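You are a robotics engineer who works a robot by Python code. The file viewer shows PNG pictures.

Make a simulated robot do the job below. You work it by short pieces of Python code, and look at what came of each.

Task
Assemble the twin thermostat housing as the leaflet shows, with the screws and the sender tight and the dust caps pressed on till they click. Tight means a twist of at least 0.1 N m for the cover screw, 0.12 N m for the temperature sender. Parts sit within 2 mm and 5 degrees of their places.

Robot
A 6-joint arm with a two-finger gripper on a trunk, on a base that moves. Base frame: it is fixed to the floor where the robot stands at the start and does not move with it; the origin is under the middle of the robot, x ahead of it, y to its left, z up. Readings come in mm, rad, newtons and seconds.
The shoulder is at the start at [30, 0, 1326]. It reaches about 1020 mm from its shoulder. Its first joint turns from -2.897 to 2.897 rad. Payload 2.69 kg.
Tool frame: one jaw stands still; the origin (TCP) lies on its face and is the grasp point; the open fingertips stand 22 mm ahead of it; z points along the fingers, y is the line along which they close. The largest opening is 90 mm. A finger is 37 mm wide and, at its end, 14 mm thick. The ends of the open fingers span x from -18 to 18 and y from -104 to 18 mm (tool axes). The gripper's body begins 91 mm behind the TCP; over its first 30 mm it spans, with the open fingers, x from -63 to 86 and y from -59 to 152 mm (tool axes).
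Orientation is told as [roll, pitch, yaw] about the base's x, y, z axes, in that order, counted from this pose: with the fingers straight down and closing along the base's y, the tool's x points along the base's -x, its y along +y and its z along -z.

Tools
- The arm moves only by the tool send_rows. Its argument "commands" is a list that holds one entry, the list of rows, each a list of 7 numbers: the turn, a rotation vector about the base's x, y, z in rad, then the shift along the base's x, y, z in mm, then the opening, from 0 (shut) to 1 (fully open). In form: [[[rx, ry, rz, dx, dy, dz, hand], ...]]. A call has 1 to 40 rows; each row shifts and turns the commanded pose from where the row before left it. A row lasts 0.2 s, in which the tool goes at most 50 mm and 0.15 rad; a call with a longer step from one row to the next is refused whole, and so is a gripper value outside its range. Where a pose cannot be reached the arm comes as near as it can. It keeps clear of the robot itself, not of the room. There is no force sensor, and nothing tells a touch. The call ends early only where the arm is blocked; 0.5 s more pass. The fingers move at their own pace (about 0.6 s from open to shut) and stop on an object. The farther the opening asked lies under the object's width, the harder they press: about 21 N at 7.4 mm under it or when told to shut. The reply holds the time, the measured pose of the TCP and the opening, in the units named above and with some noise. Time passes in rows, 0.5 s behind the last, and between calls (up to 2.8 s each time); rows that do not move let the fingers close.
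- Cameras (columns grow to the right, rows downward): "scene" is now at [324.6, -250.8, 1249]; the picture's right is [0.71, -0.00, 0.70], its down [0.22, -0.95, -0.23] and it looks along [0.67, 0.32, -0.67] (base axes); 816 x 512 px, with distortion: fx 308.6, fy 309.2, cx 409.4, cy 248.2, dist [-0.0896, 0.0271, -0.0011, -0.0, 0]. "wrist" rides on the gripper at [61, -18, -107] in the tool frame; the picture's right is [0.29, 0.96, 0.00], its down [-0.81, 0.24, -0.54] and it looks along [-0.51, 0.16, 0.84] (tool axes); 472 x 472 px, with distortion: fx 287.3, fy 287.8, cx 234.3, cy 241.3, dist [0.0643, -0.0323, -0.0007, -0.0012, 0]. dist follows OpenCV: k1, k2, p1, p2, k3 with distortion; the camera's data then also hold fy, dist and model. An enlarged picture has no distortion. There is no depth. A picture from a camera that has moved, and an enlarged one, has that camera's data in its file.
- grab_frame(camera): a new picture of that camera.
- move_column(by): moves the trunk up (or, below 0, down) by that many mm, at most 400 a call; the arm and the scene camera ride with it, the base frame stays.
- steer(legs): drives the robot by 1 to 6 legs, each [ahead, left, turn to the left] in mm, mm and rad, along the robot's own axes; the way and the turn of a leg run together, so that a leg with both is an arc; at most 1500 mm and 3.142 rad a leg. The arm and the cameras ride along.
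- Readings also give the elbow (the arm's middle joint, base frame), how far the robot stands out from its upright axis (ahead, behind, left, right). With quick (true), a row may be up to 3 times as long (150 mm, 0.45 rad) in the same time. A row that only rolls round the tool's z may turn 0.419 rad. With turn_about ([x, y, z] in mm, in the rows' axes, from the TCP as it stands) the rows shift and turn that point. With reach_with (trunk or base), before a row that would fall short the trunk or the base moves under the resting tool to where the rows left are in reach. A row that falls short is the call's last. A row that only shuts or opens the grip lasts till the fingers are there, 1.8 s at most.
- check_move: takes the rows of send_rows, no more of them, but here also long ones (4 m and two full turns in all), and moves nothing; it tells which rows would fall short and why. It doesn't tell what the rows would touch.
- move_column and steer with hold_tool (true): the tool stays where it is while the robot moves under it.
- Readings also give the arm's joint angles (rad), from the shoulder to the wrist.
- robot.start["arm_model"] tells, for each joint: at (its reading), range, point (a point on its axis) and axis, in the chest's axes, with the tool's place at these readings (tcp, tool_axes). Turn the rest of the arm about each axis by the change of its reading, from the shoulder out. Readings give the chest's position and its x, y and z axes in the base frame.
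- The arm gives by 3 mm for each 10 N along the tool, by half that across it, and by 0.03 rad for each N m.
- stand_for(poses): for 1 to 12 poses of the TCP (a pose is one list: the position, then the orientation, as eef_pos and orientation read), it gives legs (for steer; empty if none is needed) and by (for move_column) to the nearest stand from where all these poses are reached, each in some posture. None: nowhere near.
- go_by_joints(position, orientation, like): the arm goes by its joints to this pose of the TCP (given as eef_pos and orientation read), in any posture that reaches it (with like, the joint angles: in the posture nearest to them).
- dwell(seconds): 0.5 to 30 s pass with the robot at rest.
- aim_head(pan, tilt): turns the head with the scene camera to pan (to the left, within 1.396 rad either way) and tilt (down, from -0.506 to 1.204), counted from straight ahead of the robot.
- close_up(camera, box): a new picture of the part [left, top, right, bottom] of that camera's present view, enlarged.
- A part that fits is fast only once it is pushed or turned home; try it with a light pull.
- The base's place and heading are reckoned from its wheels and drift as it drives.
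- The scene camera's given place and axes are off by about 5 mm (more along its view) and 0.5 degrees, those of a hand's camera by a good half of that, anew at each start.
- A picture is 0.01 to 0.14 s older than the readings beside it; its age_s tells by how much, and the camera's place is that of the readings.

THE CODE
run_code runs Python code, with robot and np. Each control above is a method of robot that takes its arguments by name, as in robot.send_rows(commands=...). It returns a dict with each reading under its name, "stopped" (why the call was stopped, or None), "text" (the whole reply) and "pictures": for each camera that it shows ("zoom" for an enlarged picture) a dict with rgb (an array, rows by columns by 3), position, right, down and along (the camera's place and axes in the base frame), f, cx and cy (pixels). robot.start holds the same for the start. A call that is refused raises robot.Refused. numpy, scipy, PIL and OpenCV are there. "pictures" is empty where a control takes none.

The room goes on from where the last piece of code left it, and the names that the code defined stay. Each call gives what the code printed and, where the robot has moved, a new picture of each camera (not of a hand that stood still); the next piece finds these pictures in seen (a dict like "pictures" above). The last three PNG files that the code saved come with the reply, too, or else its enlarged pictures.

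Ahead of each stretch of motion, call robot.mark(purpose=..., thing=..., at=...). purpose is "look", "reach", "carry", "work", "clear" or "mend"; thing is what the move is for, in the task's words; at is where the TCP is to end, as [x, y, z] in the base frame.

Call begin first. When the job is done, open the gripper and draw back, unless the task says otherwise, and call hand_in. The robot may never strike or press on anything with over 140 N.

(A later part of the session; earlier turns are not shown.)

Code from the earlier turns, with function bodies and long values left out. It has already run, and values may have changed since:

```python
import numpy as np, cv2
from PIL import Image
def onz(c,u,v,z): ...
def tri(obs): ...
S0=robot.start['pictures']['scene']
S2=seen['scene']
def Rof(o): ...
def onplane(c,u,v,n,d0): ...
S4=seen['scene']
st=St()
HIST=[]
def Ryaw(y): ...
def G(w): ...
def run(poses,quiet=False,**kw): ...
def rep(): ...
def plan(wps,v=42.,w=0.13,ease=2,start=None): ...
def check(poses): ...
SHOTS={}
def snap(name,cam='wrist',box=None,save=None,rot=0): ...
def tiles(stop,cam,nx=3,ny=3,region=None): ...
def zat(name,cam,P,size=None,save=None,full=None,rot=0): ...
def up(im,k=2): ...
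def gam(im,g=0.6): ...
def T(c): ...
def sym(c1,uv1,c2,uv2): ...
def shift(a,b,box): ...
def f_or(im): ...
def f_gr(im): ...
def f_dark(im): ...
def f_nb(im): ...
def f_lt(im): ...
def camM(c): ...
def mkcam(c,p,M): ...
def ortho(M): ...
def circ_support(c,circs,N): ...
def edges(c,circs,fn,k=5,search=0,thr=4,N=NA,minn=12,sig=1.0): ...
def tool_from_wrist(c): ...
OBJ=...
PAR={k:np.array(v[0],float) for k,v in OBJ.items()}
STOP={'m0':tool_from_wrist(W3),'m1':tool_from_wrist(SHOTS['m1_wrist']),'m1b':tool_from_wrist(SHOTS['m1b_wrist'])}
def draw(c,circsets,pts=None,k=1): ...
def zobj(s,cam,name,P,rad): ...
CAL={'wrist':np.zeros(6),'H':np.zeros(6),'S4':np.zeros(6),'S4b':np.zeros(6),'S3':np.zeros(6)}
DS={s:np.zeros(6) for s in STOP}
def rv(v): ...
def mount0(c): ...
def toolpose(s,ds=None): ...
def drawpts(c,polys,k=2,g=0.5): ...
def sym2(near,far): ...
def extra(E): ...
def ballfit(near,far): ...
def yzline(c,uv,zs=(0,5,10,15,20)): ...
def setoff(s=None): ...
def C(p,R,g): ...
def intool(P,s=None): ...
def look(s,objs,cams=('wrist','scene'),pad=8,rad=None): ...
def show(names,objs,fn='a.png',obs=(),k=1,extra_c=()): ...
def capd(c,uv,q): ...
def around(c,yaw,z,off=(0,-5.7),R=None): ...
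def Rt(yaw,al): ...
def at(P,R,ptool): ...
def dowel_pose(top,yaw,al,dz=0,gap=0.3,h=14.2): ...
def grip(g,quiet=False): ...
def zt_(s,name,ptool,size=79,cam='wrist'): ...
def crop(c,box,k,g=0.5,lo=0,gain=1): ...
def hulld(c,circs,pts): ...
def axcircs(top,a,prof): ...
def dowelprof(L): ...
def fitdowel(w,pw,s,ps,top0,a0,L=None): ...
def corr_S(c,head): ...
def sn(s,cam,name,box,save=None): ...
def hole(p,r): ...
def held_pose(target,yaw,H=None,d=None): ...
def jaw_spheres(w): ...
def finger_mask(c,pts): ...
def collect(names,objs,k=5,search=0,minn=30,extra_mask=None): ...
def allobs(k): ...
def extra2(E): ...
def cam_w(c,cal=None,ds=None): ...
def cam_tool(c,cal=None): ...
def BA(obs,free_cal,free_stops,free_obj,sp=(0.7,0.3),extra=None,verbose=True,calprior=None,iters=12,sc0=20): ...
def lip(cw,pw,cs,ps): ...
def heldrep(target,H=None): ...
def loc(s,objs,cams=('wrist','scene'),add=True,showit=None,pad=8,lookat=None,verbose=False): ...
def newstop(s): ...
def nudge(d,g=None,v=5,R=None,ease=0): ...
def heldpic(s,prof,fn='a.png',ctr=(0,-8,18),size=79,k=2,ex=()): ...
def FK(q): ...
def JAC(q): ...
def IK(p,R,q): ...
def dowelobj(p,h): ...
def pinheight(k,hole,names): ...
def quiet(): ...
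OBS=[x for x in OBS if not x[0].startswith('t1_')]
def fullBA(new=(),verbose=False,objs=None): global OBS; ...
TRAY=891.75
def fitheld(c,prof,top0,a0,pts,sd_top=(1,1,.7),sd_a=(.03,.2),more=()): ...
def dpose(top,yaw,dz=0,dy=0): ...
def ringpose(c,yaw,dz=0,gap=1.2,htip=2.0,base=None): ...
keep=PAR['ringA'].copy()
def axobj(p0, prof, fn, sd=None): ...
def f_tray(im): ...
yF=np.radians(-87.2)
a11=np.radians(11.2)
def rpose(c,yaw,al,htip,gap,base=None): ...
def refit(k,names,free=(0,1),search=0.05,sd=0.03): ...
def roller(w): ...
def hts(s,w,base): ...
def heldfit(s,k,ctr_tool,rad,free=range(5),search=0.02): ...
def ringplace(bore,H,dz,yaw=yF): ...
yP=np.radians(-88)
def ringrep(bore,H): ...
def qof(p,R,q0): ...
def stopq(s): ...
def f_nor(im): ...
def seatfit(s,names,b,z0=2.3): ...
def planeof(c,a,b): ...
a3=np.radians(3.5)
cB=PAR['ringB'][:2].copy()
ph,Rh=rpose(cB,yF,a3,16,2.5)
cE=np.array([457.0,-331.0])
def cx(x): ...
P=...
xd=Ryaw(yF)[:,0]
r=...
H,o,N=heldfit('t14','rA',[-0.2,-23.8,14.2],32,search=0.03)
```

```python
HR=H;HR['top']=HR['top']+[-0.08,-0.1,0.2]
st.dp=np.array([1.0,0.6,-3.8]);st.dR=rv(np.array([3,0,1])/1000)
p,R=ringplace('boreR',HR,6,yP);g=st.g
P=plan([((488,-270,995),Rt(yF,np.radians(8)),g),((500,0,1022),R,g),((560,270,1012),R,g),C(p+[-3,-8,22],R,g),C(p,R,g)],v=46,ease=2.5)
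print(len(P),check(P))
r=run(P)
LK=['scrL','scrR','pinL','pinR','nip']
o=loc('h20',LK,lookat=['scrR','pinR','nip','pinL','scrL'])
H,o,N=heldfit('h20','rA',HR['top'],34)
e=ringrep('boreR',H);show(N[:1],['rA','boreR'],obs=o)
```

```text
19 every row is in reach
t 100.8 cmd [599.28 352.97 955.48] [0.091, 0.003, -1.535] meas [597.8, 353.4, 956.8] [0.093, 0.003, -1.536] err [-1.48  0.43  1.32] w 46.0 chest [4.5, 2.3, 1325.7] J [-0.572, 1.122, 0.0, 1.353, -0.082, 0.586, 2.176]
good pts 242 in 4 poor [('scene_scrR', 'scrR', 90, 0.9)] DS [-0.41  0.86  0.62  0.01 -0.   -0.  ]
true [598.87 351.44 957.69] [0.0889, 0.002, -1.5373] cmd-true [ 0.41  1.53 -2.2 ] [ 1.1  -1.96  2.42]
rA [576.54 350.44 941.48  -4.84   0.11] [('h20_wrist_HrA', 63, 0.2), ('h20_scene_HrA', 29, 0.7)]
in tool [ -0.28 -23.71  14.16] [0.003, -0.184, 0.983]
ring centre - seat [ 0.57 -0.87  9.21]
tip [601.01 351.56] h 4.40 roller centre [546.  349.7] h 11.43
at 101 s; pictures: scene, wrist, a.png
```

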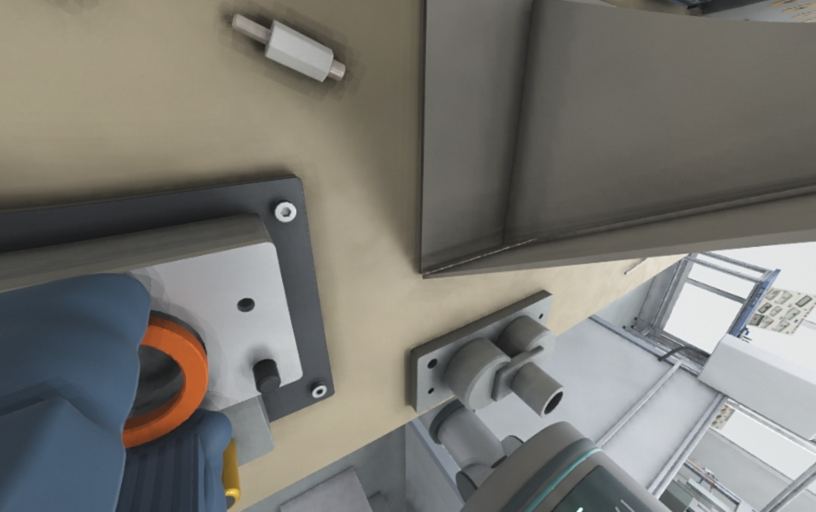

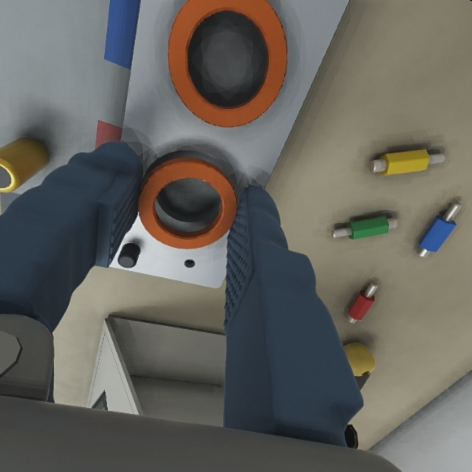

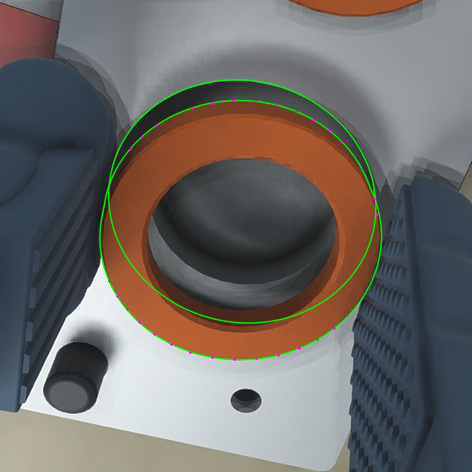

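```python
HR=H;sn('h20','scene','cov',[395,280,615,430])
nudge([-0.5,0.8,-3.7],v=2)
LK=['scrR','pinR']
o=loc('h21',LK);e=ringrep('boreR',HR);quiet()
```

```text
t 101.5 cmd [598.78 353.77 951.78] [0.091, 0.003, -1.535] meas [596.6, 354.5, 952.8] [0.089, -0.001, -1.537] err [-2.18  0.73  1.02] w 46.0 chest [4.5, 2.5, 1325.6] J [-0.574, 1.129, 0.0, 1.349, -0.084, 0.585, 2.18]
good pts 167 in 3 poor [('scene_scrR', 'scrR', 90, 0.8), ('scene_pinR', 'pinR', 81, 0.7)] DS [ 0.39  0.   -0.57  0.02 -0.03 -0.05]
true [597.87 352.98 953.85] [0.0889, -0.0005, -1.5358] cmd-true [ 0.9   0.79 -2.06] [ 3.52 -1.83  0.93]
ring centre - seat [-0.42  0.59  5.37]
tip [600.01 353.04] h 0.56 roller centre [545.01 351.12] h 7.59
at 102 s; pictures: scene, wrist
```

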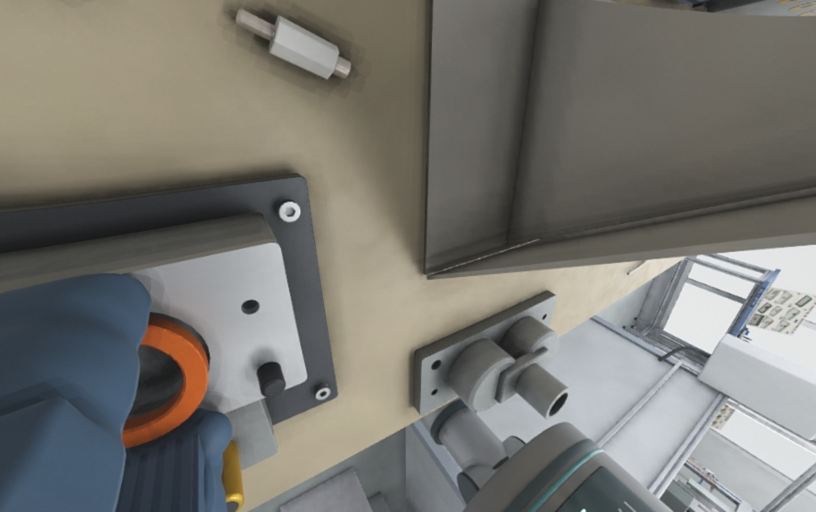

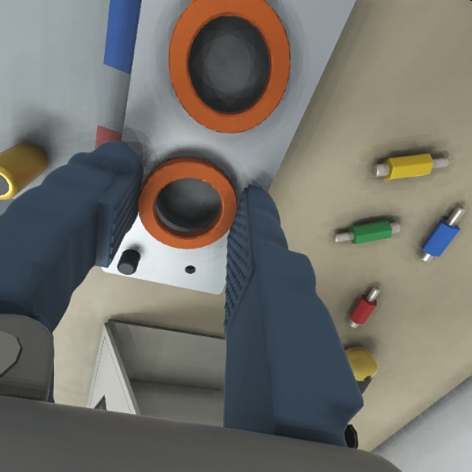

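```python
nudge([0.4,-0.4,0],v=2)
o=loc('h22',LK);e=ringrep('boreR',HR)
if np.linalg.norm(e[:2])<0.6:
    robot.mark(purpose='clear',thing='second seal ring',at=st.mp.tolist())
    r=run([(st.p.copy(),st.R,G(45.2)),(st.p.copy(),st.R,G(48.6))])
    o=loc('h23',LK);b=PAR['boreR']
    N=[f'h23_{cam}_rz' for cam in('wrist','scene') if zobj('h23',cam,'rz',b[:3],32) is not None]
    O=seatfit('h23',N,b)
    ex=[[(b[0],b[1],b[2]+3,22.9)],[(b[0],b[1],b[2]+3,16.6)]]
    Image.fromarray(draw(cam_w(SHOTS[N[0]]),ex,k=2)).save('a.png')
else: quiet()
```

```text
t 102.3 cmd [599.18 353.37 951.78] [0.091, 0.003, -1.535] meas [599.2, 353.3, 951.9] [0.089, 0.001, -1.537] err [ 0.02 -0.07  0.12] w 46.0 chest [4.5, 2.4, 1325.6] J [-0.572, 1.131, 0.0, 1.346, -0.082, 0.585, 2.176]
good pts 204 in 3 poor [('wrist_pinR', 'pinR', 42, 0.8), ('scene_scrR', 'scrR', 90, 0.8)] DS [-0.92 -0.33 -0.01  0.01 -0.   -0.09]
true [599.15 351.92 953.53] [0.0877, 0.0002, -1.536] cmd-true [ 0.03  1.45 -1.75] [ 2.89 -3.05  1.1 ]
ring centre - seat [ 0.83 -0.46  5.08]
tip [601.26 352.  ] h 0.24 roller centre [546.26 350.08] h 7.34
at 102 s; pictures: scene, wrist
```

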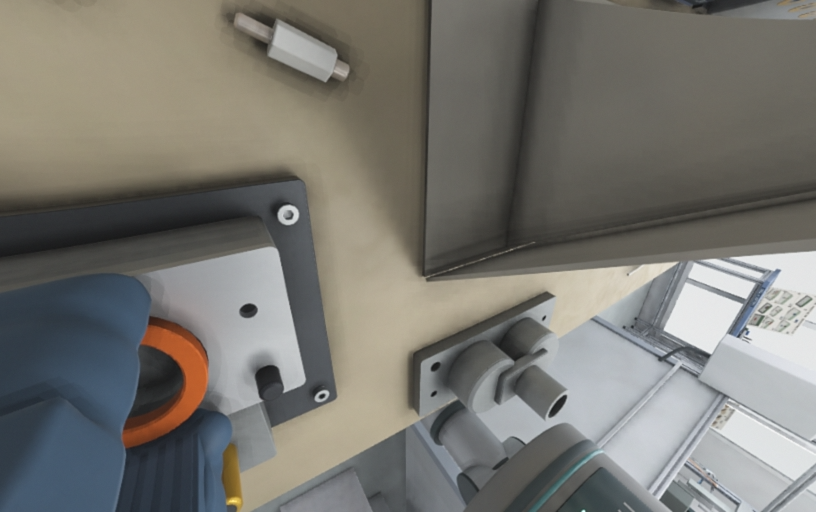

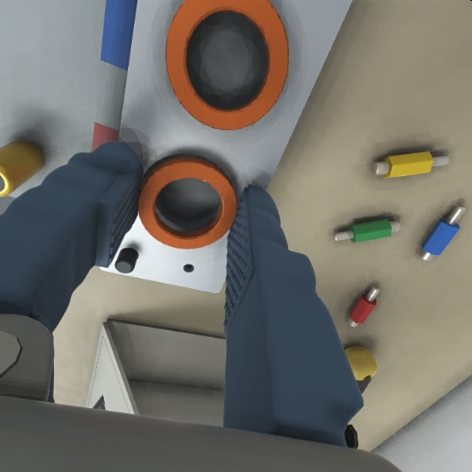

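```python
robot.mark(purpose='clear',thing='second seal ring',at=st.mp.tolist())
r=run([(st.p.copy(),st.R,G(45.2)),(st.p.copy(),st.R,G(48.6))])
o=loc('h23',LK);b=PAR['boreR']
N=[f'h23_{cam}_rz' for cam in('wrist','scene') if zobj('h23',cam,'rz',b[:3],32) is not None]
O=seatfit('h23',N,b)
ex=[[(b[0],b[1],b[2]+3,22.9)],[(b[0],b[1],b[2]+3,16.6)]]
Image.fromarray(draw(cam_w(SHOTS[N[0]]),ex,k=2)).save('a.png')
```

```text
t 103.4 cmd [599.18 353.37 951.78] [0.091, 0.003, -1.535] meas [599.4, 353.6, 951.8] [0.087, -0.003, -1.537] err [0.22 0.23 0.02] w 48.5 chest [4.5, 2.4, 1325.6] J [-0.572, 1.133, 0.0, 1.34, -0.084, 0.59, 2.178]
good pts 175 in 3 poor [('scene_scrR', 'scrR', 90, 0.9), ('scene_pinR', 'pinR', 82, 0.7)] DS [ 0.29  1.39  0.16  0.03 -0.   -0.  ]
true [599.34 352.25 953.39] [0.0873, -0.0029, -1.537] cmd-true [-0.16  1.12 -1.61] [ 6.05 -3.38  2.14]
ring rim - seat [-0.18 -0.01  2.12] tilt deg [-0.53 -1.39] [(40, 0.2), (15, 0.5)]
at 103 s; pictures: scene, wrist, a.png
```

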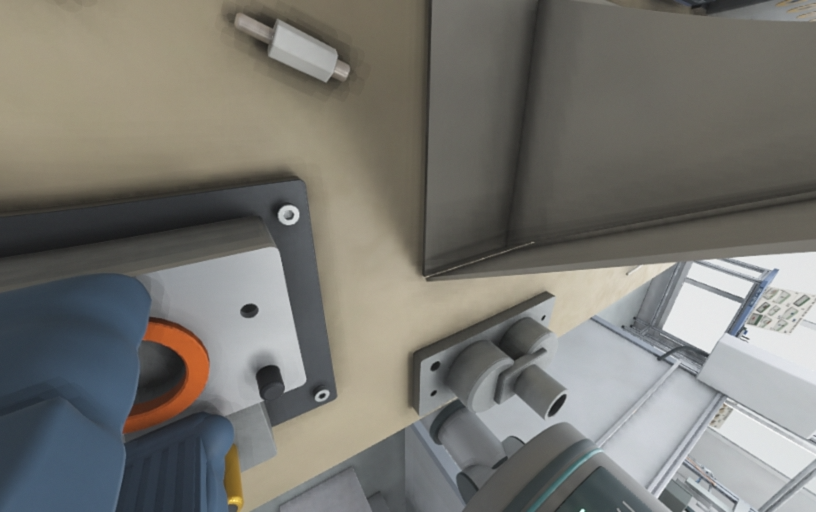

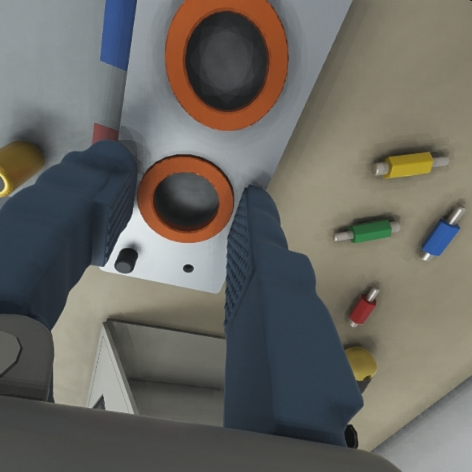

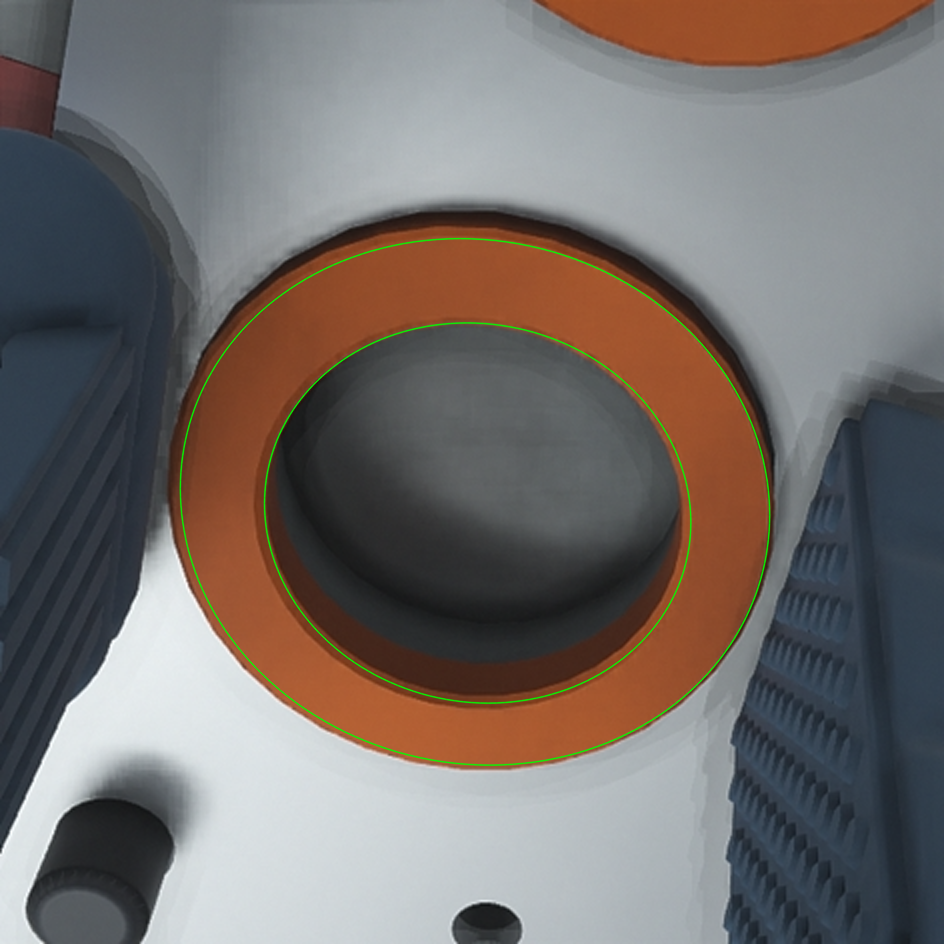

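```python
PAR['ringA']=keep.copy()
TS=[s for s in STOP if s[0] in 'mt']
def names(stops,pat=None): return [n for n,c in SHOTS.items() if c.get('stop') in stops and 'dist' not in c and (pat is None or any(p in n for p in pat))]
late=['t4','t5','t6','t7','t8','t9','t10','t11','t12','t13','t14']
OT=[x for x in OBS if SHOTS[x[0]]['stop'] in TS and SHOTS[x[0]]['stop'] not in late]
def coll_late(k):
    o=collect(names(late),['hole1','hole2','red','yel'],k=k,minn=30)+collect(names(late[:-2]),['ringB'],k=k,minn=25)+collect(names(['t4']),['ringA'],k=k,minn=25)
    return o
TM=['d1','d2','ringA','ringB','red','yel','hole1','hole2']
ex3=lambda E:np.r_[(E['o']['hole1'][2:]-E['o']['hole2'][2:])/0.05]
for k in(7,4):
    ol=coll_late(k);rs=BA(OT+ol,[],TS,TM,sp=(1.0,0.3),sc0=5,iters=6,verbose=False,extra=ex3)
print([(a,b,c,round(d,1)) for a,b,c,d in rs if d>0.8])
for k in TM: print(k,PAR[k])
print('tip',toolpose('m4')[0][2]-PAR['hole1'][2],{s:DS[s][:3].round(1).tolist() for s in late})
```

```text
[('t13_wrist_red', 'yel', 51, 1.0), ('t14_wrist_hole1', 'hole1', 90, 0.9)]
d1 [ 519.49 -314.11  906.3     5.06   14.61]
d2 [ 521.05 -348.99  906.38    5.07   14.67]
ringA [ 473.64 -334.72  898.33   23.65    6.03]
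ringB [ 574.39 -327.71  898.51   23.62    6.15]
red [ 581.76 -422.85  907.55   18.83   15.12]
yel [ 651.97 -436.14  907.61   10.86   15.13]
hole1 [ 519.35 -314.12  891.96    5.34]
hole2 [ 521.07 -348.91  891.97    5.34]
tip 23.730479113223964 {'t4': [0.4, -1.8, -0.2], 't5': [-0.1, -0.1, 0.2], 't6': [-0.8, -0.2, 0.0], 't7': [0.9, -0.9, -0.1], 't8': [0.7, 0.0, 0.5], 't9': [0.5, -0.2, 0.8], 't10': [1.2, -0.5, 0.1], 't11': [-1.0, 0.8, 0.2], 't12': [0.6, -0.3, 0.2], 't13': [3.1, 0.8, -0.1], 't14': [2.8, 1.5, -0.0]}
at 103 s; pictures: none, as the robot has not moved
```

```python
TRAY=891.95;ZT=23.9
OBS=[x for x in OBS if SHOTS[x[0]]['stop'] not in TS]+[x for x,y in zip(OT+ol,rs) if y[3]<1]
def f_blue(im): im=im.astype(float);return (im[...,2]-im[...,1])*2.5
def f_red(im): im=im.astype(float);return (im[...,0]-im[...,1])*2
def f_grey(im): im=im.astype(float);return (im[...,0]-im[...,2])*3
def cyl(p,r,h,fn): return ([*p,r,h],lambda q:[(q[0],q[1],q[2],q[3]),(q[0],q[1],q[2]-q[4],q[3])],fn)
a=cam_w(SHOTS['t12_scene_tr']);b=cam_w(SHOTS['t1_scene_tr']);c=cam_w(SHOTS['t8_wrist_tr']);d=cam_w(SHOTS['t12_wrist_tb']);e_=cam_w(SHOTS['t8_wrist_tb']);f_=cam_w(SHOTS['t4_scene_tb'])
Image.fromarray(np.hstack([a['rgb'][:472,100:700],c['rgb']])).save('a.png');Image.fromarray(np.hstack([d['rgb'],e_['rgb'],f_['rgb'][:472,150:650]])).save('b.png')
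sp=cam_w(SHOTS['m1b_scene_20']);Image.fromarray(np.hstack([np.rot90(SHOTS['m1b_scene_20']['rgb']),np.rot90(SHOTS['m1b_scene_21']['rgb'])])).save('c.png')
```

```text
at 103 s; pictures: a.png, b.png, c.png
```

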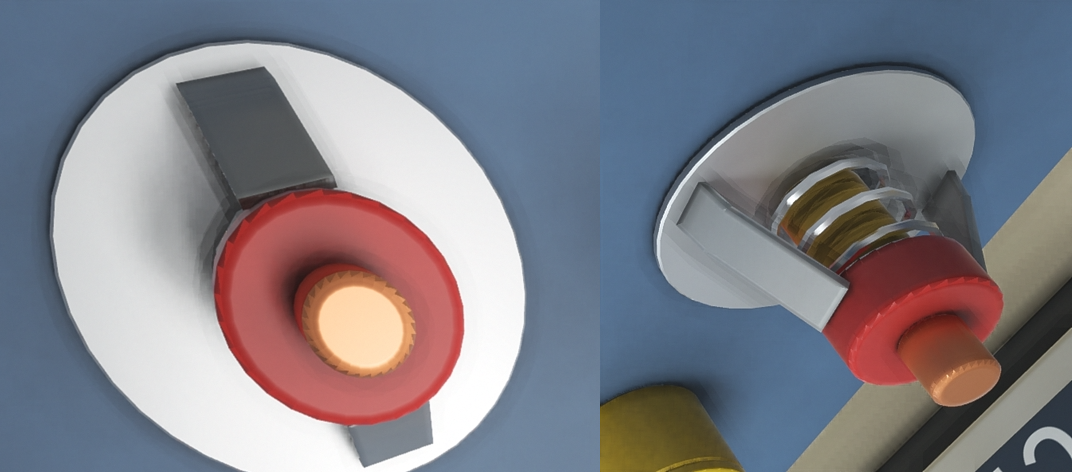

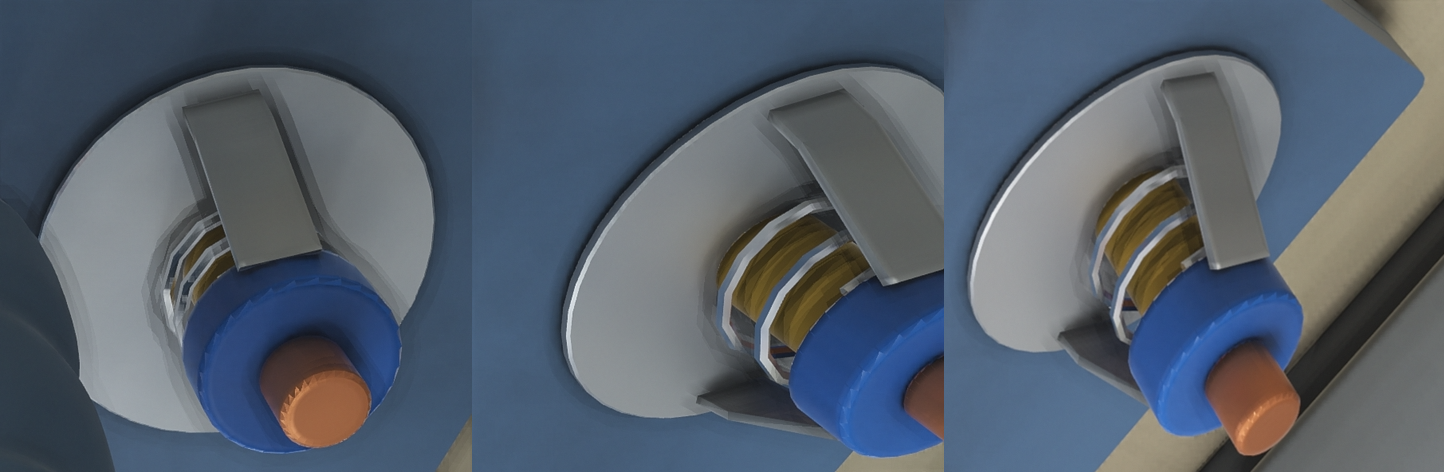

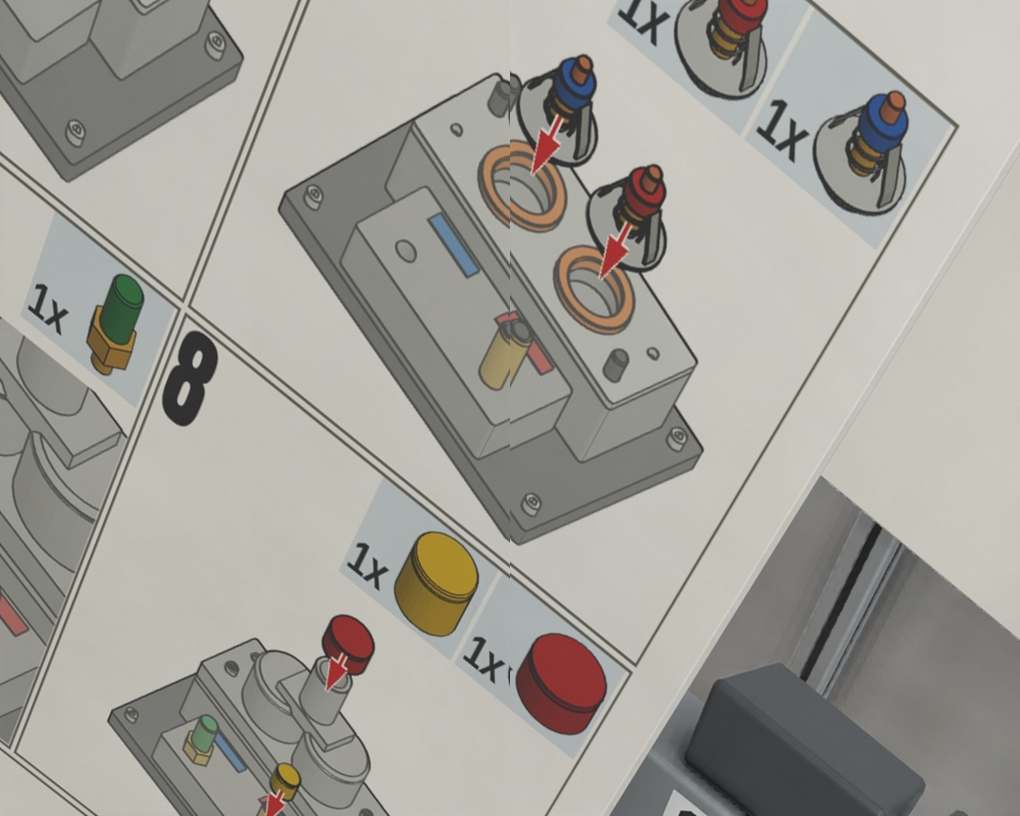

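```python
for k,p in(('B',(648.5,-314)),('R',(651,-383.5))):
    OBJ['fl'+k]=hole([*p,TRAY+1.5],22.5)[:2]+(f_grey,);PAR['fl'+k]=np.array(OBJ['fl'+k][0])
    OBJ['hub'+k]=cyl([*p,TRAY+25],10.5,8,f_blue if k=='B' else f_red);PAR['hub'+k]=np.array(OBJ['hub'+k][0],float)
for k,pat in(('B',['_tb','m0S4_c','m0W3_b','m2_scene_ringB','m1b_scene_11']),('R',['_tr','m0S4_d','m0W3_b','m0S3_b'])):
    N=names(TS,pat)
    for ob in('fl'+k,'hub'+k):
        for kk,se in((6,0.02),(8,0),(4,0)):
            o=collect(N,[ob],k=kk,search=se,minn=25);rs=BA(o,[],[],[ob],verbose=False,sc0=15 if se else 4,iters=8)
        print(ob,PAR[ob],[(x[0],x[2],round(x[3],1)) for x in rs])
zf_=PAR['flB'][2]
f1=[onz(d,*uv,zf_) for uv in[(183,108),(260,90)]];print('blue foot',f1,np.degrees(np.arctan2(*((f1[0]+f1[1])/2-PAR['flB'][:3])[1::-1])))
f1=[onz(f_,uv[0]-944+150,uv[1],zf_) for uv in[(1163,82),(1215,73)]];print('blue foot',np.degrees(np.arctan2(*((f1[0]+f1[1])/2-PAR['flB'][:3])[1::-1])))
f1=[onz(a,uv[0]+100,uv[1],zf_) for uv in[(176,85),(265,66),(363,467),(434,442)]];v=(f1[0]+f1[1]-f1[2]-f1[3])/2;print('red feet',np.degrees(np.arctan2(v[1],v[0])),np.linalg.norm(v))
print('tops',tri([(d,324,413),(f_,1267-944+150,424)]),tri([(a,460,326),(c,973-600,381),(b,533,187)]))
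show(['t12_wrist_tb','t8_wrist_tr'],['flB','hubB','flR','hubR'])
```

```text
flB [ 644.09 -313.42  893.55   23.42] [('m1b_scene_11', 78, 0.3), ('m0W3_b', 62, 0.8), ('m0S4_c', 78, 0.3), ('m2_scene_ringB', 36, 0.2), ('t1_wrist_tb', 41, 0.4), ('t1_scene_tb', 43, 0.3), ('t4_scene_tb', 78, 1.1), ('t8_wrist_tb', 56, 0.3), ('t12_wrist_tb', 43, 0.6)]
hubB [ 643.9  -313.4   918.01   10.36    7.16] [('m1b_scene_11', 73, 0.2), ('m0W3_b', 83, 0.2), ('m0S4_c', 71, 0.5), ('t1_wrist_tb', 32, 0.3), ('t1_scene_tb', 31, 1.2), ('t4_scene_tb', 64, 1.2), ('t8_wrist_tb', 44, 0.3), ('t12_wrist_tb', 73, 0.3)]
flR [ 647.31 -383.16  893.5    23.39] [('m0S3_b', 57, 1.3), ('m0W3_b', 84, 0.5), ('m0S4_d', 87, 0.7), ('t1_scene_tr', 82, 0.6), ('t8_wrist_tr', 73, 0.3), ('t12_scene_tr', 69, 0.9)]
hubR [ 647.32 -383.14  917.92   10.34    7.07] [('m0S3_b', 76, 0.5), ('m0W3_b', 73, 0.2), ('m0S4_d', 72, 0.3), ('t1_scene_tr', 78, 0.5), ('t8_wrist_tr', 65, 0.5), ('t12_scene_tr', 79, 0.3)]
blue foot [array([ 629.59, -298.46,  893.55]), array([ 636.7 , -293.93,  893.55])] 122.45304369356322
blue foot 119.84439876837288
red feet 12.998385043071378 41.54660710581325
tops (array([ 643.76, -313.55,  926.14]), [0.11, 0.11]) (array([ 647.48, -382.82,  926.06]), [0.29, 0.38, 0.1])
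at 103 s; pictures: a.png
```

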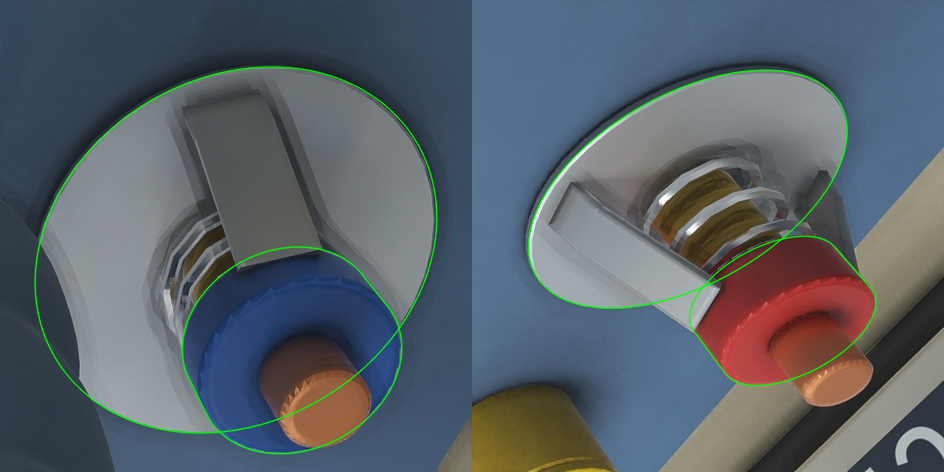

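```python
seen_=set()
for cp,cR,g,r_ in HIST[1:]:
    R=Rof(r_['orientation']);p=np.array(r_['eef_pos']);so=r_['stands out'];x0,y0,h=r_['robot x, y, heading']
    for d,v in((np.array([np.cos(h),np.sin(h),0]),so[0]),(np.array([-np.sin(h),np.cos(h),0]),so[2]),(np.array([np.sin(h),-np.cos(h),0]),so[3])):
        if v<=271: continue
        dt=d@R;key=tuple(np.round(dt*5).astype(int))
        if key in seen_: continue
        seen_.add(key);print('dir in tool',dt,'extent',round(v-(p-[x0,y0,0])@d),'w',r_['width'])
sv=cam_w(SHOTS['m1b_scene']);s0=cam_w(dict(S4,cam='scene',stop='m0',head='S4'))
print('valve top front corner',tri([(sv,497,355),(s0,552,251)]),'solenoid',tri([(sv,525,374),(s0,584,245)]),'foot',tri([(sv,421,307),(s0,497,256)]))
```

```text
dir in tool [ 0.01 -1.   -0.  ] extent 59 w 20.2
dir in tool [ 1.    0.01 -0.  ] extent 88 w 20.2
dir in tool [-0.57 -0.82  0.  ] extent 59 w 15.3
dir in tool [ 0.82 -0.57 -0.  ] extent 84 w 15.3
dir in tool [-0.57 -0.77 -0.29] extent 127 w 11.2
dir in tool [ 0.82 -0.53 -0.2 ] extent 108 w 11.2
dir in tool [-1. -0. -0.] extent 83 w 8.5
dir in tool [-0.    0.96  0.29] extent 72 w 8.5
dir in tool [-0.87  0.47  0.15] extent 98 w 8.5
dir in tool [0.5  0.83 0.25] extent 73 w 8.5
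dir in tool [-0.68  0.68  0.26] extent 85 w 14.5
dir in tool [-0.73 -0.64 -0.24] extent 112 w 14.5
dir in tool [0.73 0.65 0.21] extent 62 w 8.3
dir in tool [0.45 0.82 0.34] extent 61 w 8.3
dir in tool [-0.49 -0.86 -0.09] extent 80 w 54.3
dir in tool [ 0.87 -0.49 -0.06] extent 90 w 54.3
dir in tool [-0.04  1.    0.09] extent 99 w 46.0
valve top front corner (array([ 709.84, -331.31, 1000.13]), [3.63, 3.63]) solenoid (array([ 778.56, -331.23, 1007.82]), [2.04, 2.04]) foot (array([ 755.99, -357.66,  868.25]), [1.2, 1.2])
at 103 s; pictures: none, as the robot has not moved
```

```python
s2=cam_w(dict(S2,cam='scene',stop='m0',head='S2')) if CAL.setdefault('S2',CAL['S4'].copy()) is not None else None
w1=cam_w(SHOTS['t1_wrist']);w12=cam_w(SHOTS['t12_wrist'])
print('port4',tri([(sv,465,312),(s0,524,238),(w1,351,340)]),'port1',tri([(sv,538,218),(w1,464,271)]))
print('FWD port',tri([(sv,415,374),(s0,521,291),(w12,379,386)]))
P4=tri([(sv,465,312),(s0,524,238),(w1,351,340)])[0]
print('valve top front corner',onplane(s0,551,253,[1,0,0],P4[0]),onplane(sv,478,358,[1,0,0],P4[0]))
PF=tri([(sv,415,374),(s0,521,291),(w12,379,386)])[0]
print('cyl top front',onplane(s0,549,274,[1,0,0],PF[0]))
print('leaflet top right',tri([(s0,685,147),(s2,735,19),(cam_w(dict(S0,cam='scene',stop='m0',head='S0')) if CAL.setdefault('S0',CAL['S4'].copy()) is not None else None,578,323)]))
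for z_ in(1000,1050,1100): print(z_,[onplane(s0,*uv,[0,1,0],-224)[[0,2]] for uv in[(500,157),(600,151)]]) if z_==1000 else None
```

```text
port4 (array([ 732.4 , -321.4 ,  937.61]), [0.4, 0.25, 0.6]) port1 (array([ 733.39, -200.2 ,  937.65]), [0.22, 0.22])
FWD port (array([ 728.53, -404.  ,  939.24]), [0.53, 0.36, 0.17])
valve top front corner [ 732.4  -340.33  984.07] [ 732.4  -345.84  979.62]
cyl top front [ 728.53 -370.13  984.89]
leaflet top right (array([ 670.24, -228.02, 1146.22]), [0.72, 1.39, 0.7])
1000 [array([600.38, 996.59]), array([ 651.34, 1081.1 ])]
at 103 s; pictures: none, as the robot has not moved
```

```python
yB=np.radians(112);TB=np.r_[(PAR['flB'][:2]+PAR['hubB'][:2])/2,914.5]
def hubpose(c,yaw,dz=0,gap=0.8,r=10.4,zt=10.2): return at(np.array(c)+[0,0,dz],Ryaw(yaw),[0,-(r+gap),zt])
st.dp=np.array([-0.5,1.0,-2.4]);st.dR=np.eye(3)
ph,Rh=hubpose(TB,yB,33,1.5);g=G(29)
robot.mark(purpose='reach',thing='blue thermostat',at=hubpose(TB,yB)[0].tolist())
P=plan([(st.p+[1,0,20],st.R,G(50)),((570,320,1010),Rt(np.radians(-62),0.05),G(45)),((510,200,1025),Ryaw(np.radians(-25)),G(40)),((485,0,1025),Ryaw(np.radians(20)),g),((510,-250,1020),Ryaw(np.radians(75)),g),((600,-315,995),Ryaw(np.radians(105)),g),C(ph,Rh,g)],v=46,w=0.145,ease=2)
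print(len(P),check(P))
r=run(P)
TT=['flB','hubB','flR','hubR','red','yel']
o=loc('t15',TT,showit=['wrist_hubB','wrist_flR'])
print(intool(TB),toolpose('t15')[0]-ph)
```

```text
27 every row is in reach
t 109.9 cmd [ 632.46 -316.87  955.3 ] [0.0, 0.0, 1.955] meas [631.0, -314.4, 956.0] [-0.004, -0.007, 1.949] err [-1.46  2.47  0.7 ] w 28.7 chest [5.6, -1.8, 1325.1] J [0.485, 1.182, 0.0, 1.206, 0.009, 0.754, -2.442]
good pts 735 in 11 poor [('wrist_flB', 'flB', 70, 0.7), ('wrist_hubB', 'flB', 57, 0.8), ('wrist_red', 'red', 56, 1.0)] DS [ 1.02 -0.73  0.72 -0.22 -0.07 -0.33]
true [ 632.55 -316.33  957.25] [-0.0019, -0.0063, 1.949] cmd-true [-0.08 -0.54 -1.95] [-6.58 -0.56  5.82]
[  1.78 -11.64  42.76] [-0.42  1.54 -0.45]
at 110 s; pictures: scene, wrist, a.png
```

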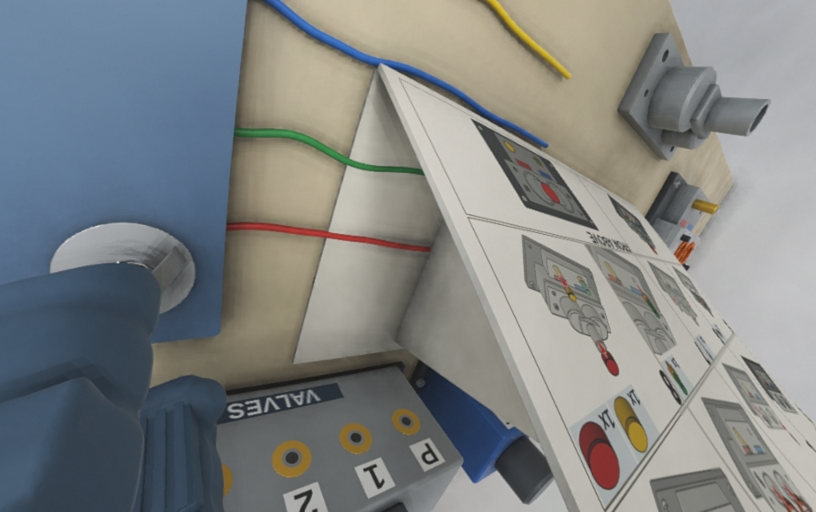

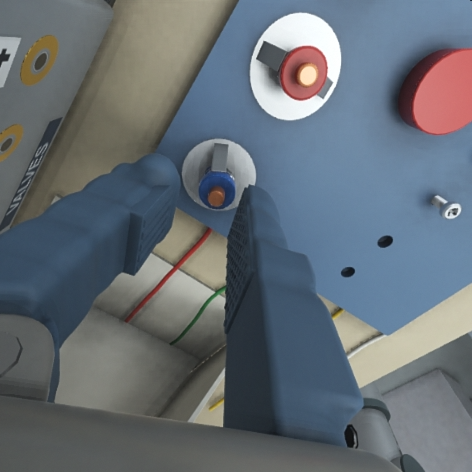

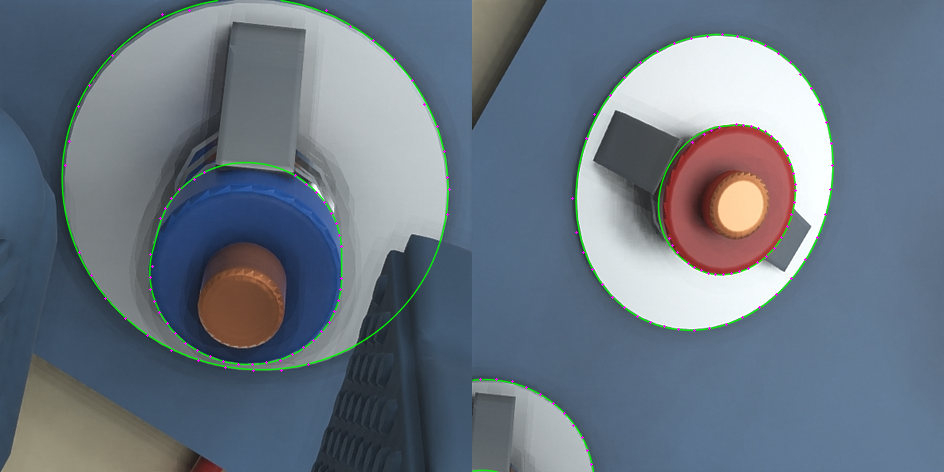

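```python
st.dp=np.array([-0.2,-0.3,-2.0]);st.dR=rv(np.array([-3,0,3])/1000)
r=run(plan([C(*hubpose(TB,yB,14,1.4),G(29)),C(*hubpose(TB,yB,0,0.7),G(25))],v=14,ease=1))
o=loc('t16',TT,lookat=['hubB','flR','red']);print(intool(TB))
e=intool(TB)-[0,-11.1,10.2]
if abs(e[2])<1.6 and abs(e[1])<1.2:
    r=run([(st.p.copy(),st.R,G(21)),(st.p.copy(),st.R,G(12))])
    o=loc('t17',['flR','hubR','red'],lookat=['hubB','flR','red']);print(intool(TB));show(['t17_wrist_hubB'],['hubB','flB'],k=1)
else: quiet()
```

```text
t 111.6 cmd [ 633.5  -317.87  922.7 ] [0.001, 0.003, 1.958] meas [632.1, -315.5, 923.1] [-0.001, -0.006, 1.954] err [-1.4   2.37  0.4 ] w 25.2 chest [5.6, -2.0, 1325.1] J [0.483, 1.248, 0.0, 1.162, 0.005, 0.731, -2.442]
good pts 242 in 5 poor [('wrist_hubB', 'hubB', 52, 1.0)] DS [ 0.1  -0.35 -0.24 -0.04 -0.03  0.08]
true [ 633.29 -316.81  924.75] [0.0013, -0.0058, 1.9581] cmd-true [ 0.21 -1.06 -2.05] [-7.87 -3.44 -0.29]
[  0.95 -11.21  10.23]
t 112.8 cmd [ 633.5  -317.87  922.7 ] [0.001, 0.003, 1.958] meas [631.7, -315.6, 923.5] [0.001, -0.001, 1.957] err [-1.8   2.27  0.8 ] w 19.5 chest [5.4, -1.9, 1325.1] J [0.482, 1.246, 0.0, 1.168, -0.002, 0.724, -2.436]
good pts 153 in 2 poor [] DS [ 1.13 -1.2   0.67 -0.11 -0.01  0.03]
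true [ 633.24 -316.7   925.83] [0.0019, 0.0001, 1.9572] cmd-true [ 0.26 -1.16 -3.13] [-2.23 -1.72  0.59]
[  1.   -11.23  11.31]
at 113 s; pictures: scene, wrist, a.png
```

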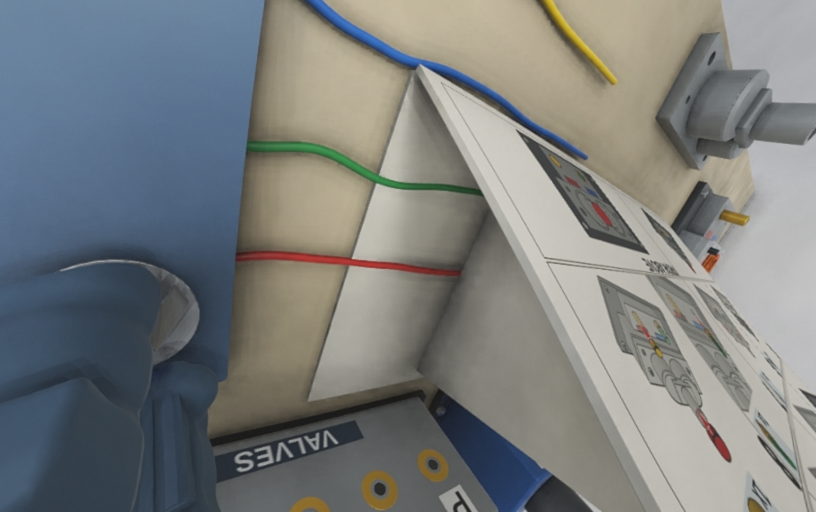

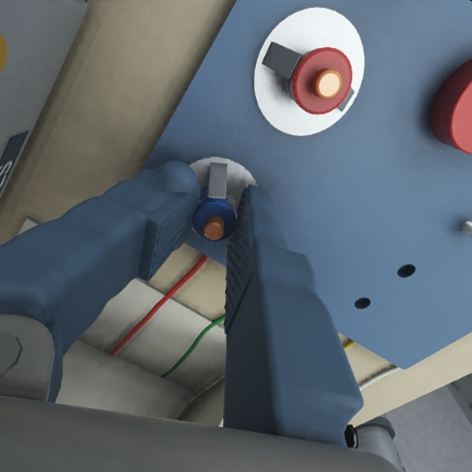

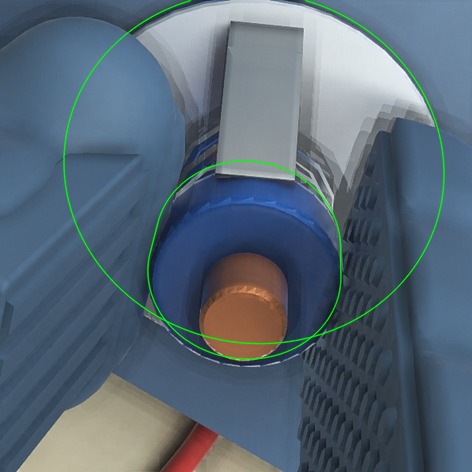

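```python
robot.mark(purpose='carry',thing='blue thermostat',at=[567,413,966])
r=run(plan([(st.p+[0,0,10],st.R,st.g),(st.p+[-12,0,45],st.R,st.g)],v=12,ease=1))
o=loc('t18',['flR','hubR','red','hole1','hole2'],lookat=['flR','red','hole1'])
def thermobj(k,fn):
    # top of hub (effective) is the origin; flange top 24.45 below
    OBJ['Th']=axobj([0,0,0],[(0,10.35),(7.1,10.35)],fn,sd=[1e4,1e4,1e4,3,3]);OBJ['Tf']=axobj([0,0,0],[(24.45,23.4)],f_grey,sd=[1e4,1e4,1e4,3,3]);OBJ['Tp']=axobj([0,0,0],[(-7.6,4.0),(-1,4.0)],f_or,sd=[1e4,1e4,1e4,3,3])
def thermfit(s,top0,fn,ax0=(0,0,1),usefl=True,ffl=None):
    thermobj('B',fn);p,R=toolpose(s);a=R@np.array(ax0,float);q=np.r_[p+R@np.array(top0,float),-a[0]/a[2]*50,-a[1]/a[2]*50]
    if ffl: OBJ['Tf']=OBJ['Tf'][:2]+(ffl,)+OBJ['Tf'][3:]
    for k in('Th','Tf'): PAR[k]=q.copy();OBJ[k]=(list(q),)+OBJ[k][1:3]+(np.array([3,3,1.,2,2]),)
    N=[f'{s}_{cam}_T' for cam in('wrist','scene') if zobj(s,cam,'T',q[:3]-[0,0,15],30) is not None]
    for kk in(8,4):
        o=collect(N[:1],['Th'],k=kk,minn=12)+collect(N,['Tf'],k=kk,minn=8)
        rs=BA(o,[],[],['Th','Tf'],verbose=False,sc0=4,iters=6,extra=lambda E:(E['o']['Th']-E['o']['Tf'])/0.01)
    q=PAR['Th'];a=np.array([q[3]/50,q[4]/50,-1]);a/=np.linalg.norm(a)
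    H=dict(top=(q[:3]-p)@R,ax=a@R,L=26.05);print('in tool',H['top'],np.round(H['ax'],3).tolist(),[(x[0],x[1],x[2],round(x[3],1)) for x in rs]);show(N,['Th','Tf'],obs=o);return H
HT=thermfit('t18',[1,-10.6,6.9],f_blue)
c=zobj('t18','scene','hole',[644,-313.4,892],30);Image.fromarray(gam(c['rgb'],0.7)).save('b.png')
```

```text
t 114.3 cmd [ 621.5  -317.87  967.7 ] [0.001, 0.003, 1.958] meas [618.6, -317.5, 969.3] [0.001, -0.001, 1.955] err [-2.9   0.37  1.6 ] w 19.5 chest [5.5, -2.0, 1325.0] J [0.494, 1.133, 0.0, 1.272, -0.002, 0.731, -2.449]
good pts 381 in 5 poor [('wrist_red', 'flR', 33, 1.0), ('wrist_hole1', 'hole2', 71, 0.7)] DS [ 1.97 -0.15  0.33 -0.09 -0.26 -0.97]
true [ 619.61 -318.81  970.5 ] [0.0006, 0.0002, 1.9518] cmd-true [ 1.89  0.94 -2.8 ] [-2.54 -0.47  5.95]
in tool [  0.43 -10.75   7.09] [0.005, -0.01, 1.0] [('t18_wrist_T', 'Th', 39, 0.3), ('t18_wrist_T', 'Tf', 26, 0.9), ('t18_scene_T', 'Tf', 33, 0.5)]
at 114 s; pictures: scene, wrist, a.png, b.png
```

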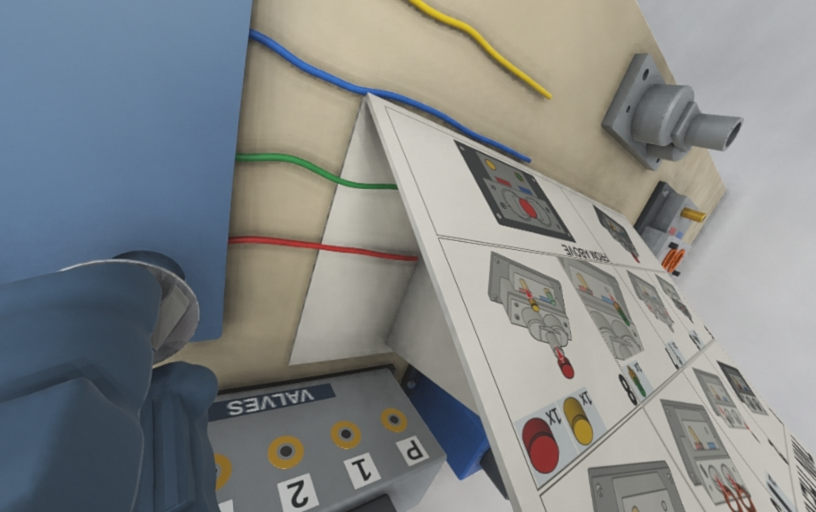

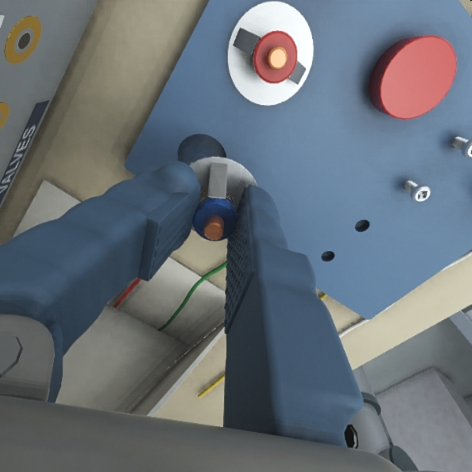

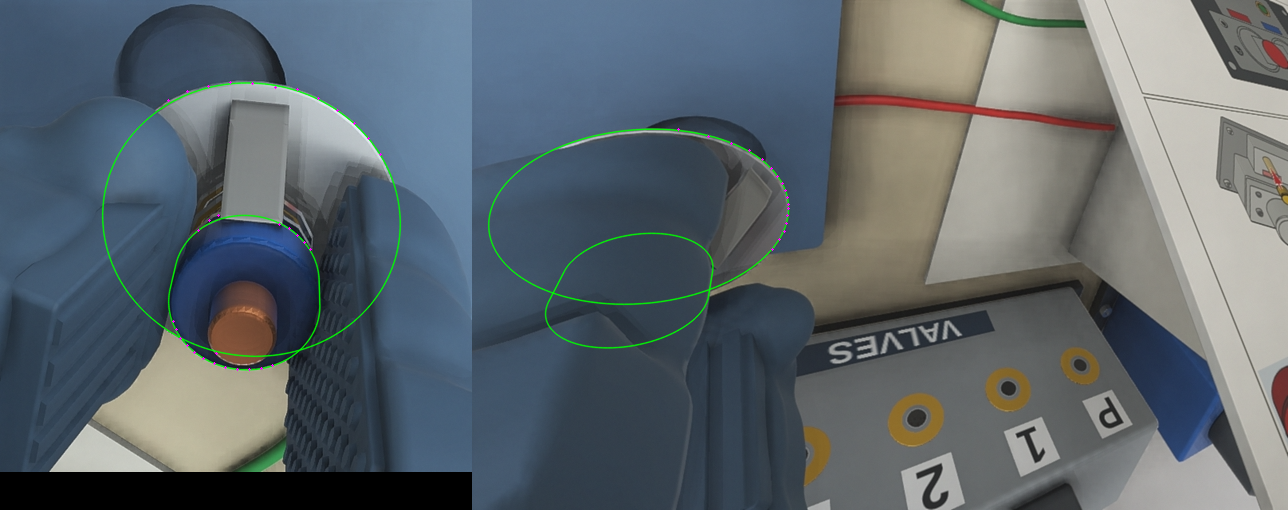

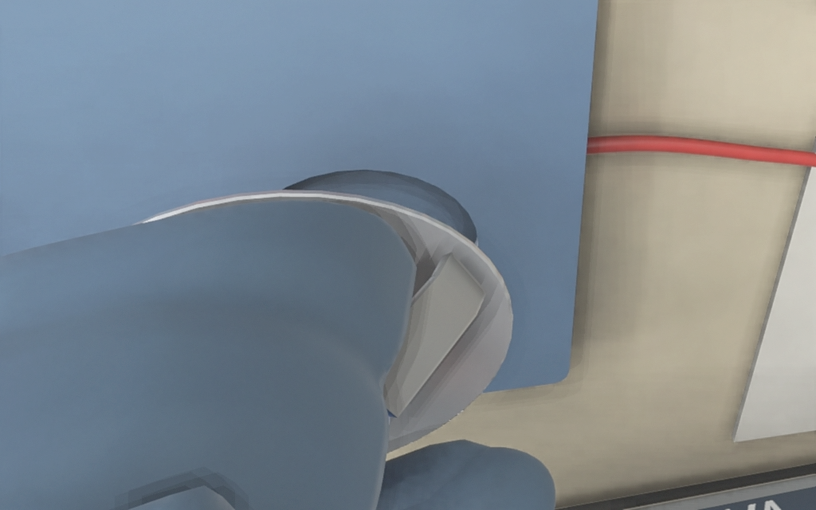

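```python
t=cam_tool(SHOTS['t18_wrist_T']);ft=(onplane(t,233,101,[0,0,1],HT['top'][2]+24.4)+onplane(t,289,104,[0,0,1],HT['top'][2]+24.4))/2-HT['top']-HT['ax']*24.4
dl=np.degrees(np.arctan2(ft[1],ft[0]));print('strap in tool',dl)
HY=np.degrees(np.arctan2(*(PAR['dowL'][:2]-PAR['dowR'][:2])[::-1]));v=PAR['boreL'][:2]-PAR['boreR'][:2];HA=np.degrees(np.arctan2(v[1],v[0]));print('housing axis',HA)
yT=np.radians(HA+dl);print(np.degrees(yT))
HT['ax']=np.array([0.003,-0.006,1.0]);SEAT=3.0
st.dp=np.array([0.8,0.0,-2.6]);st.dR=np.eye(3)
p,R=held_pose(PAR['boreL'][:3]+[0,0,SEAT+11],yT,HT);g=st.g
robot.mark(purpose='carry',thing='blue thermostat',at=(p-[0,0,11]).tolist())
P=plan([((560,-300,1010),Ryaw(np.radians(108)),g),((490,-170,1035),Ryaw(np.radians(100)),g),((490,60,1040),Ryaw(np.radians(90)),g),((535,320,1030),R,g),C(p+[-3,-8,22],R,g),C(p,R,g)],v=46,ease=2.5)
print(len(P),check(P))
r=run(P)
LK=['scrL','scrR','pinL','pinR','nip','send']
o=loc('h24',LK)
HT=thermfit('h24',HT['top'],f_blue,ffl=f_lt)|{}
heldrep(PAR['boreL'][:3]+[0,0,SEAT],HT)
```

```text
strap in tool -11.375138117316263
housing axis 88.71497753180023
77.33983941448396
21 every row is in reach
t 119.6 cmd [567.51 415.88 973.87] [0.006, -0.003, 1.35] meas [568.2, 417.1, 974.1] [0.013, -0.005, 1.344] err [0.69 1.22 0.23] w 19.5 chest [3.4, 3.4, 1325.8] J [-0.654, 1.154, 0.0, 1.211, 0.017, 0.777, -0.703]
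good pts 180 in 2 poor [('wrist_pinL', 'pinL', 41, 1.1), ('wrist_send', 'send', 18, 2.0), ('scene_pinL', 'pinL', 88, 1.0)] DS [ 0.67  0.36 -1.05 -0.   -0.04 -0.33]
true [568.42 416.11 974.44] [0.0131, -0.0056, 1.344] cmd-true [-0.91 -0.22 -0.57] [-4.09 -6.31  5.8 ]
in tool [  0.3  -10.71   7.35] [0.013, -0.019, 1.0] [('h24_wrist_T', 'Th', 39, 0.3), ('h24_wrist_T', 'Tf', 28, 0.9), ('h24_scene_T', 'Tf', 36, 0.4)]
part end - target [1.74 0.11 8.64] axis [0.004, -0.009, -1.0]
at 120 s; pictures: scene, wrist, a.png
```

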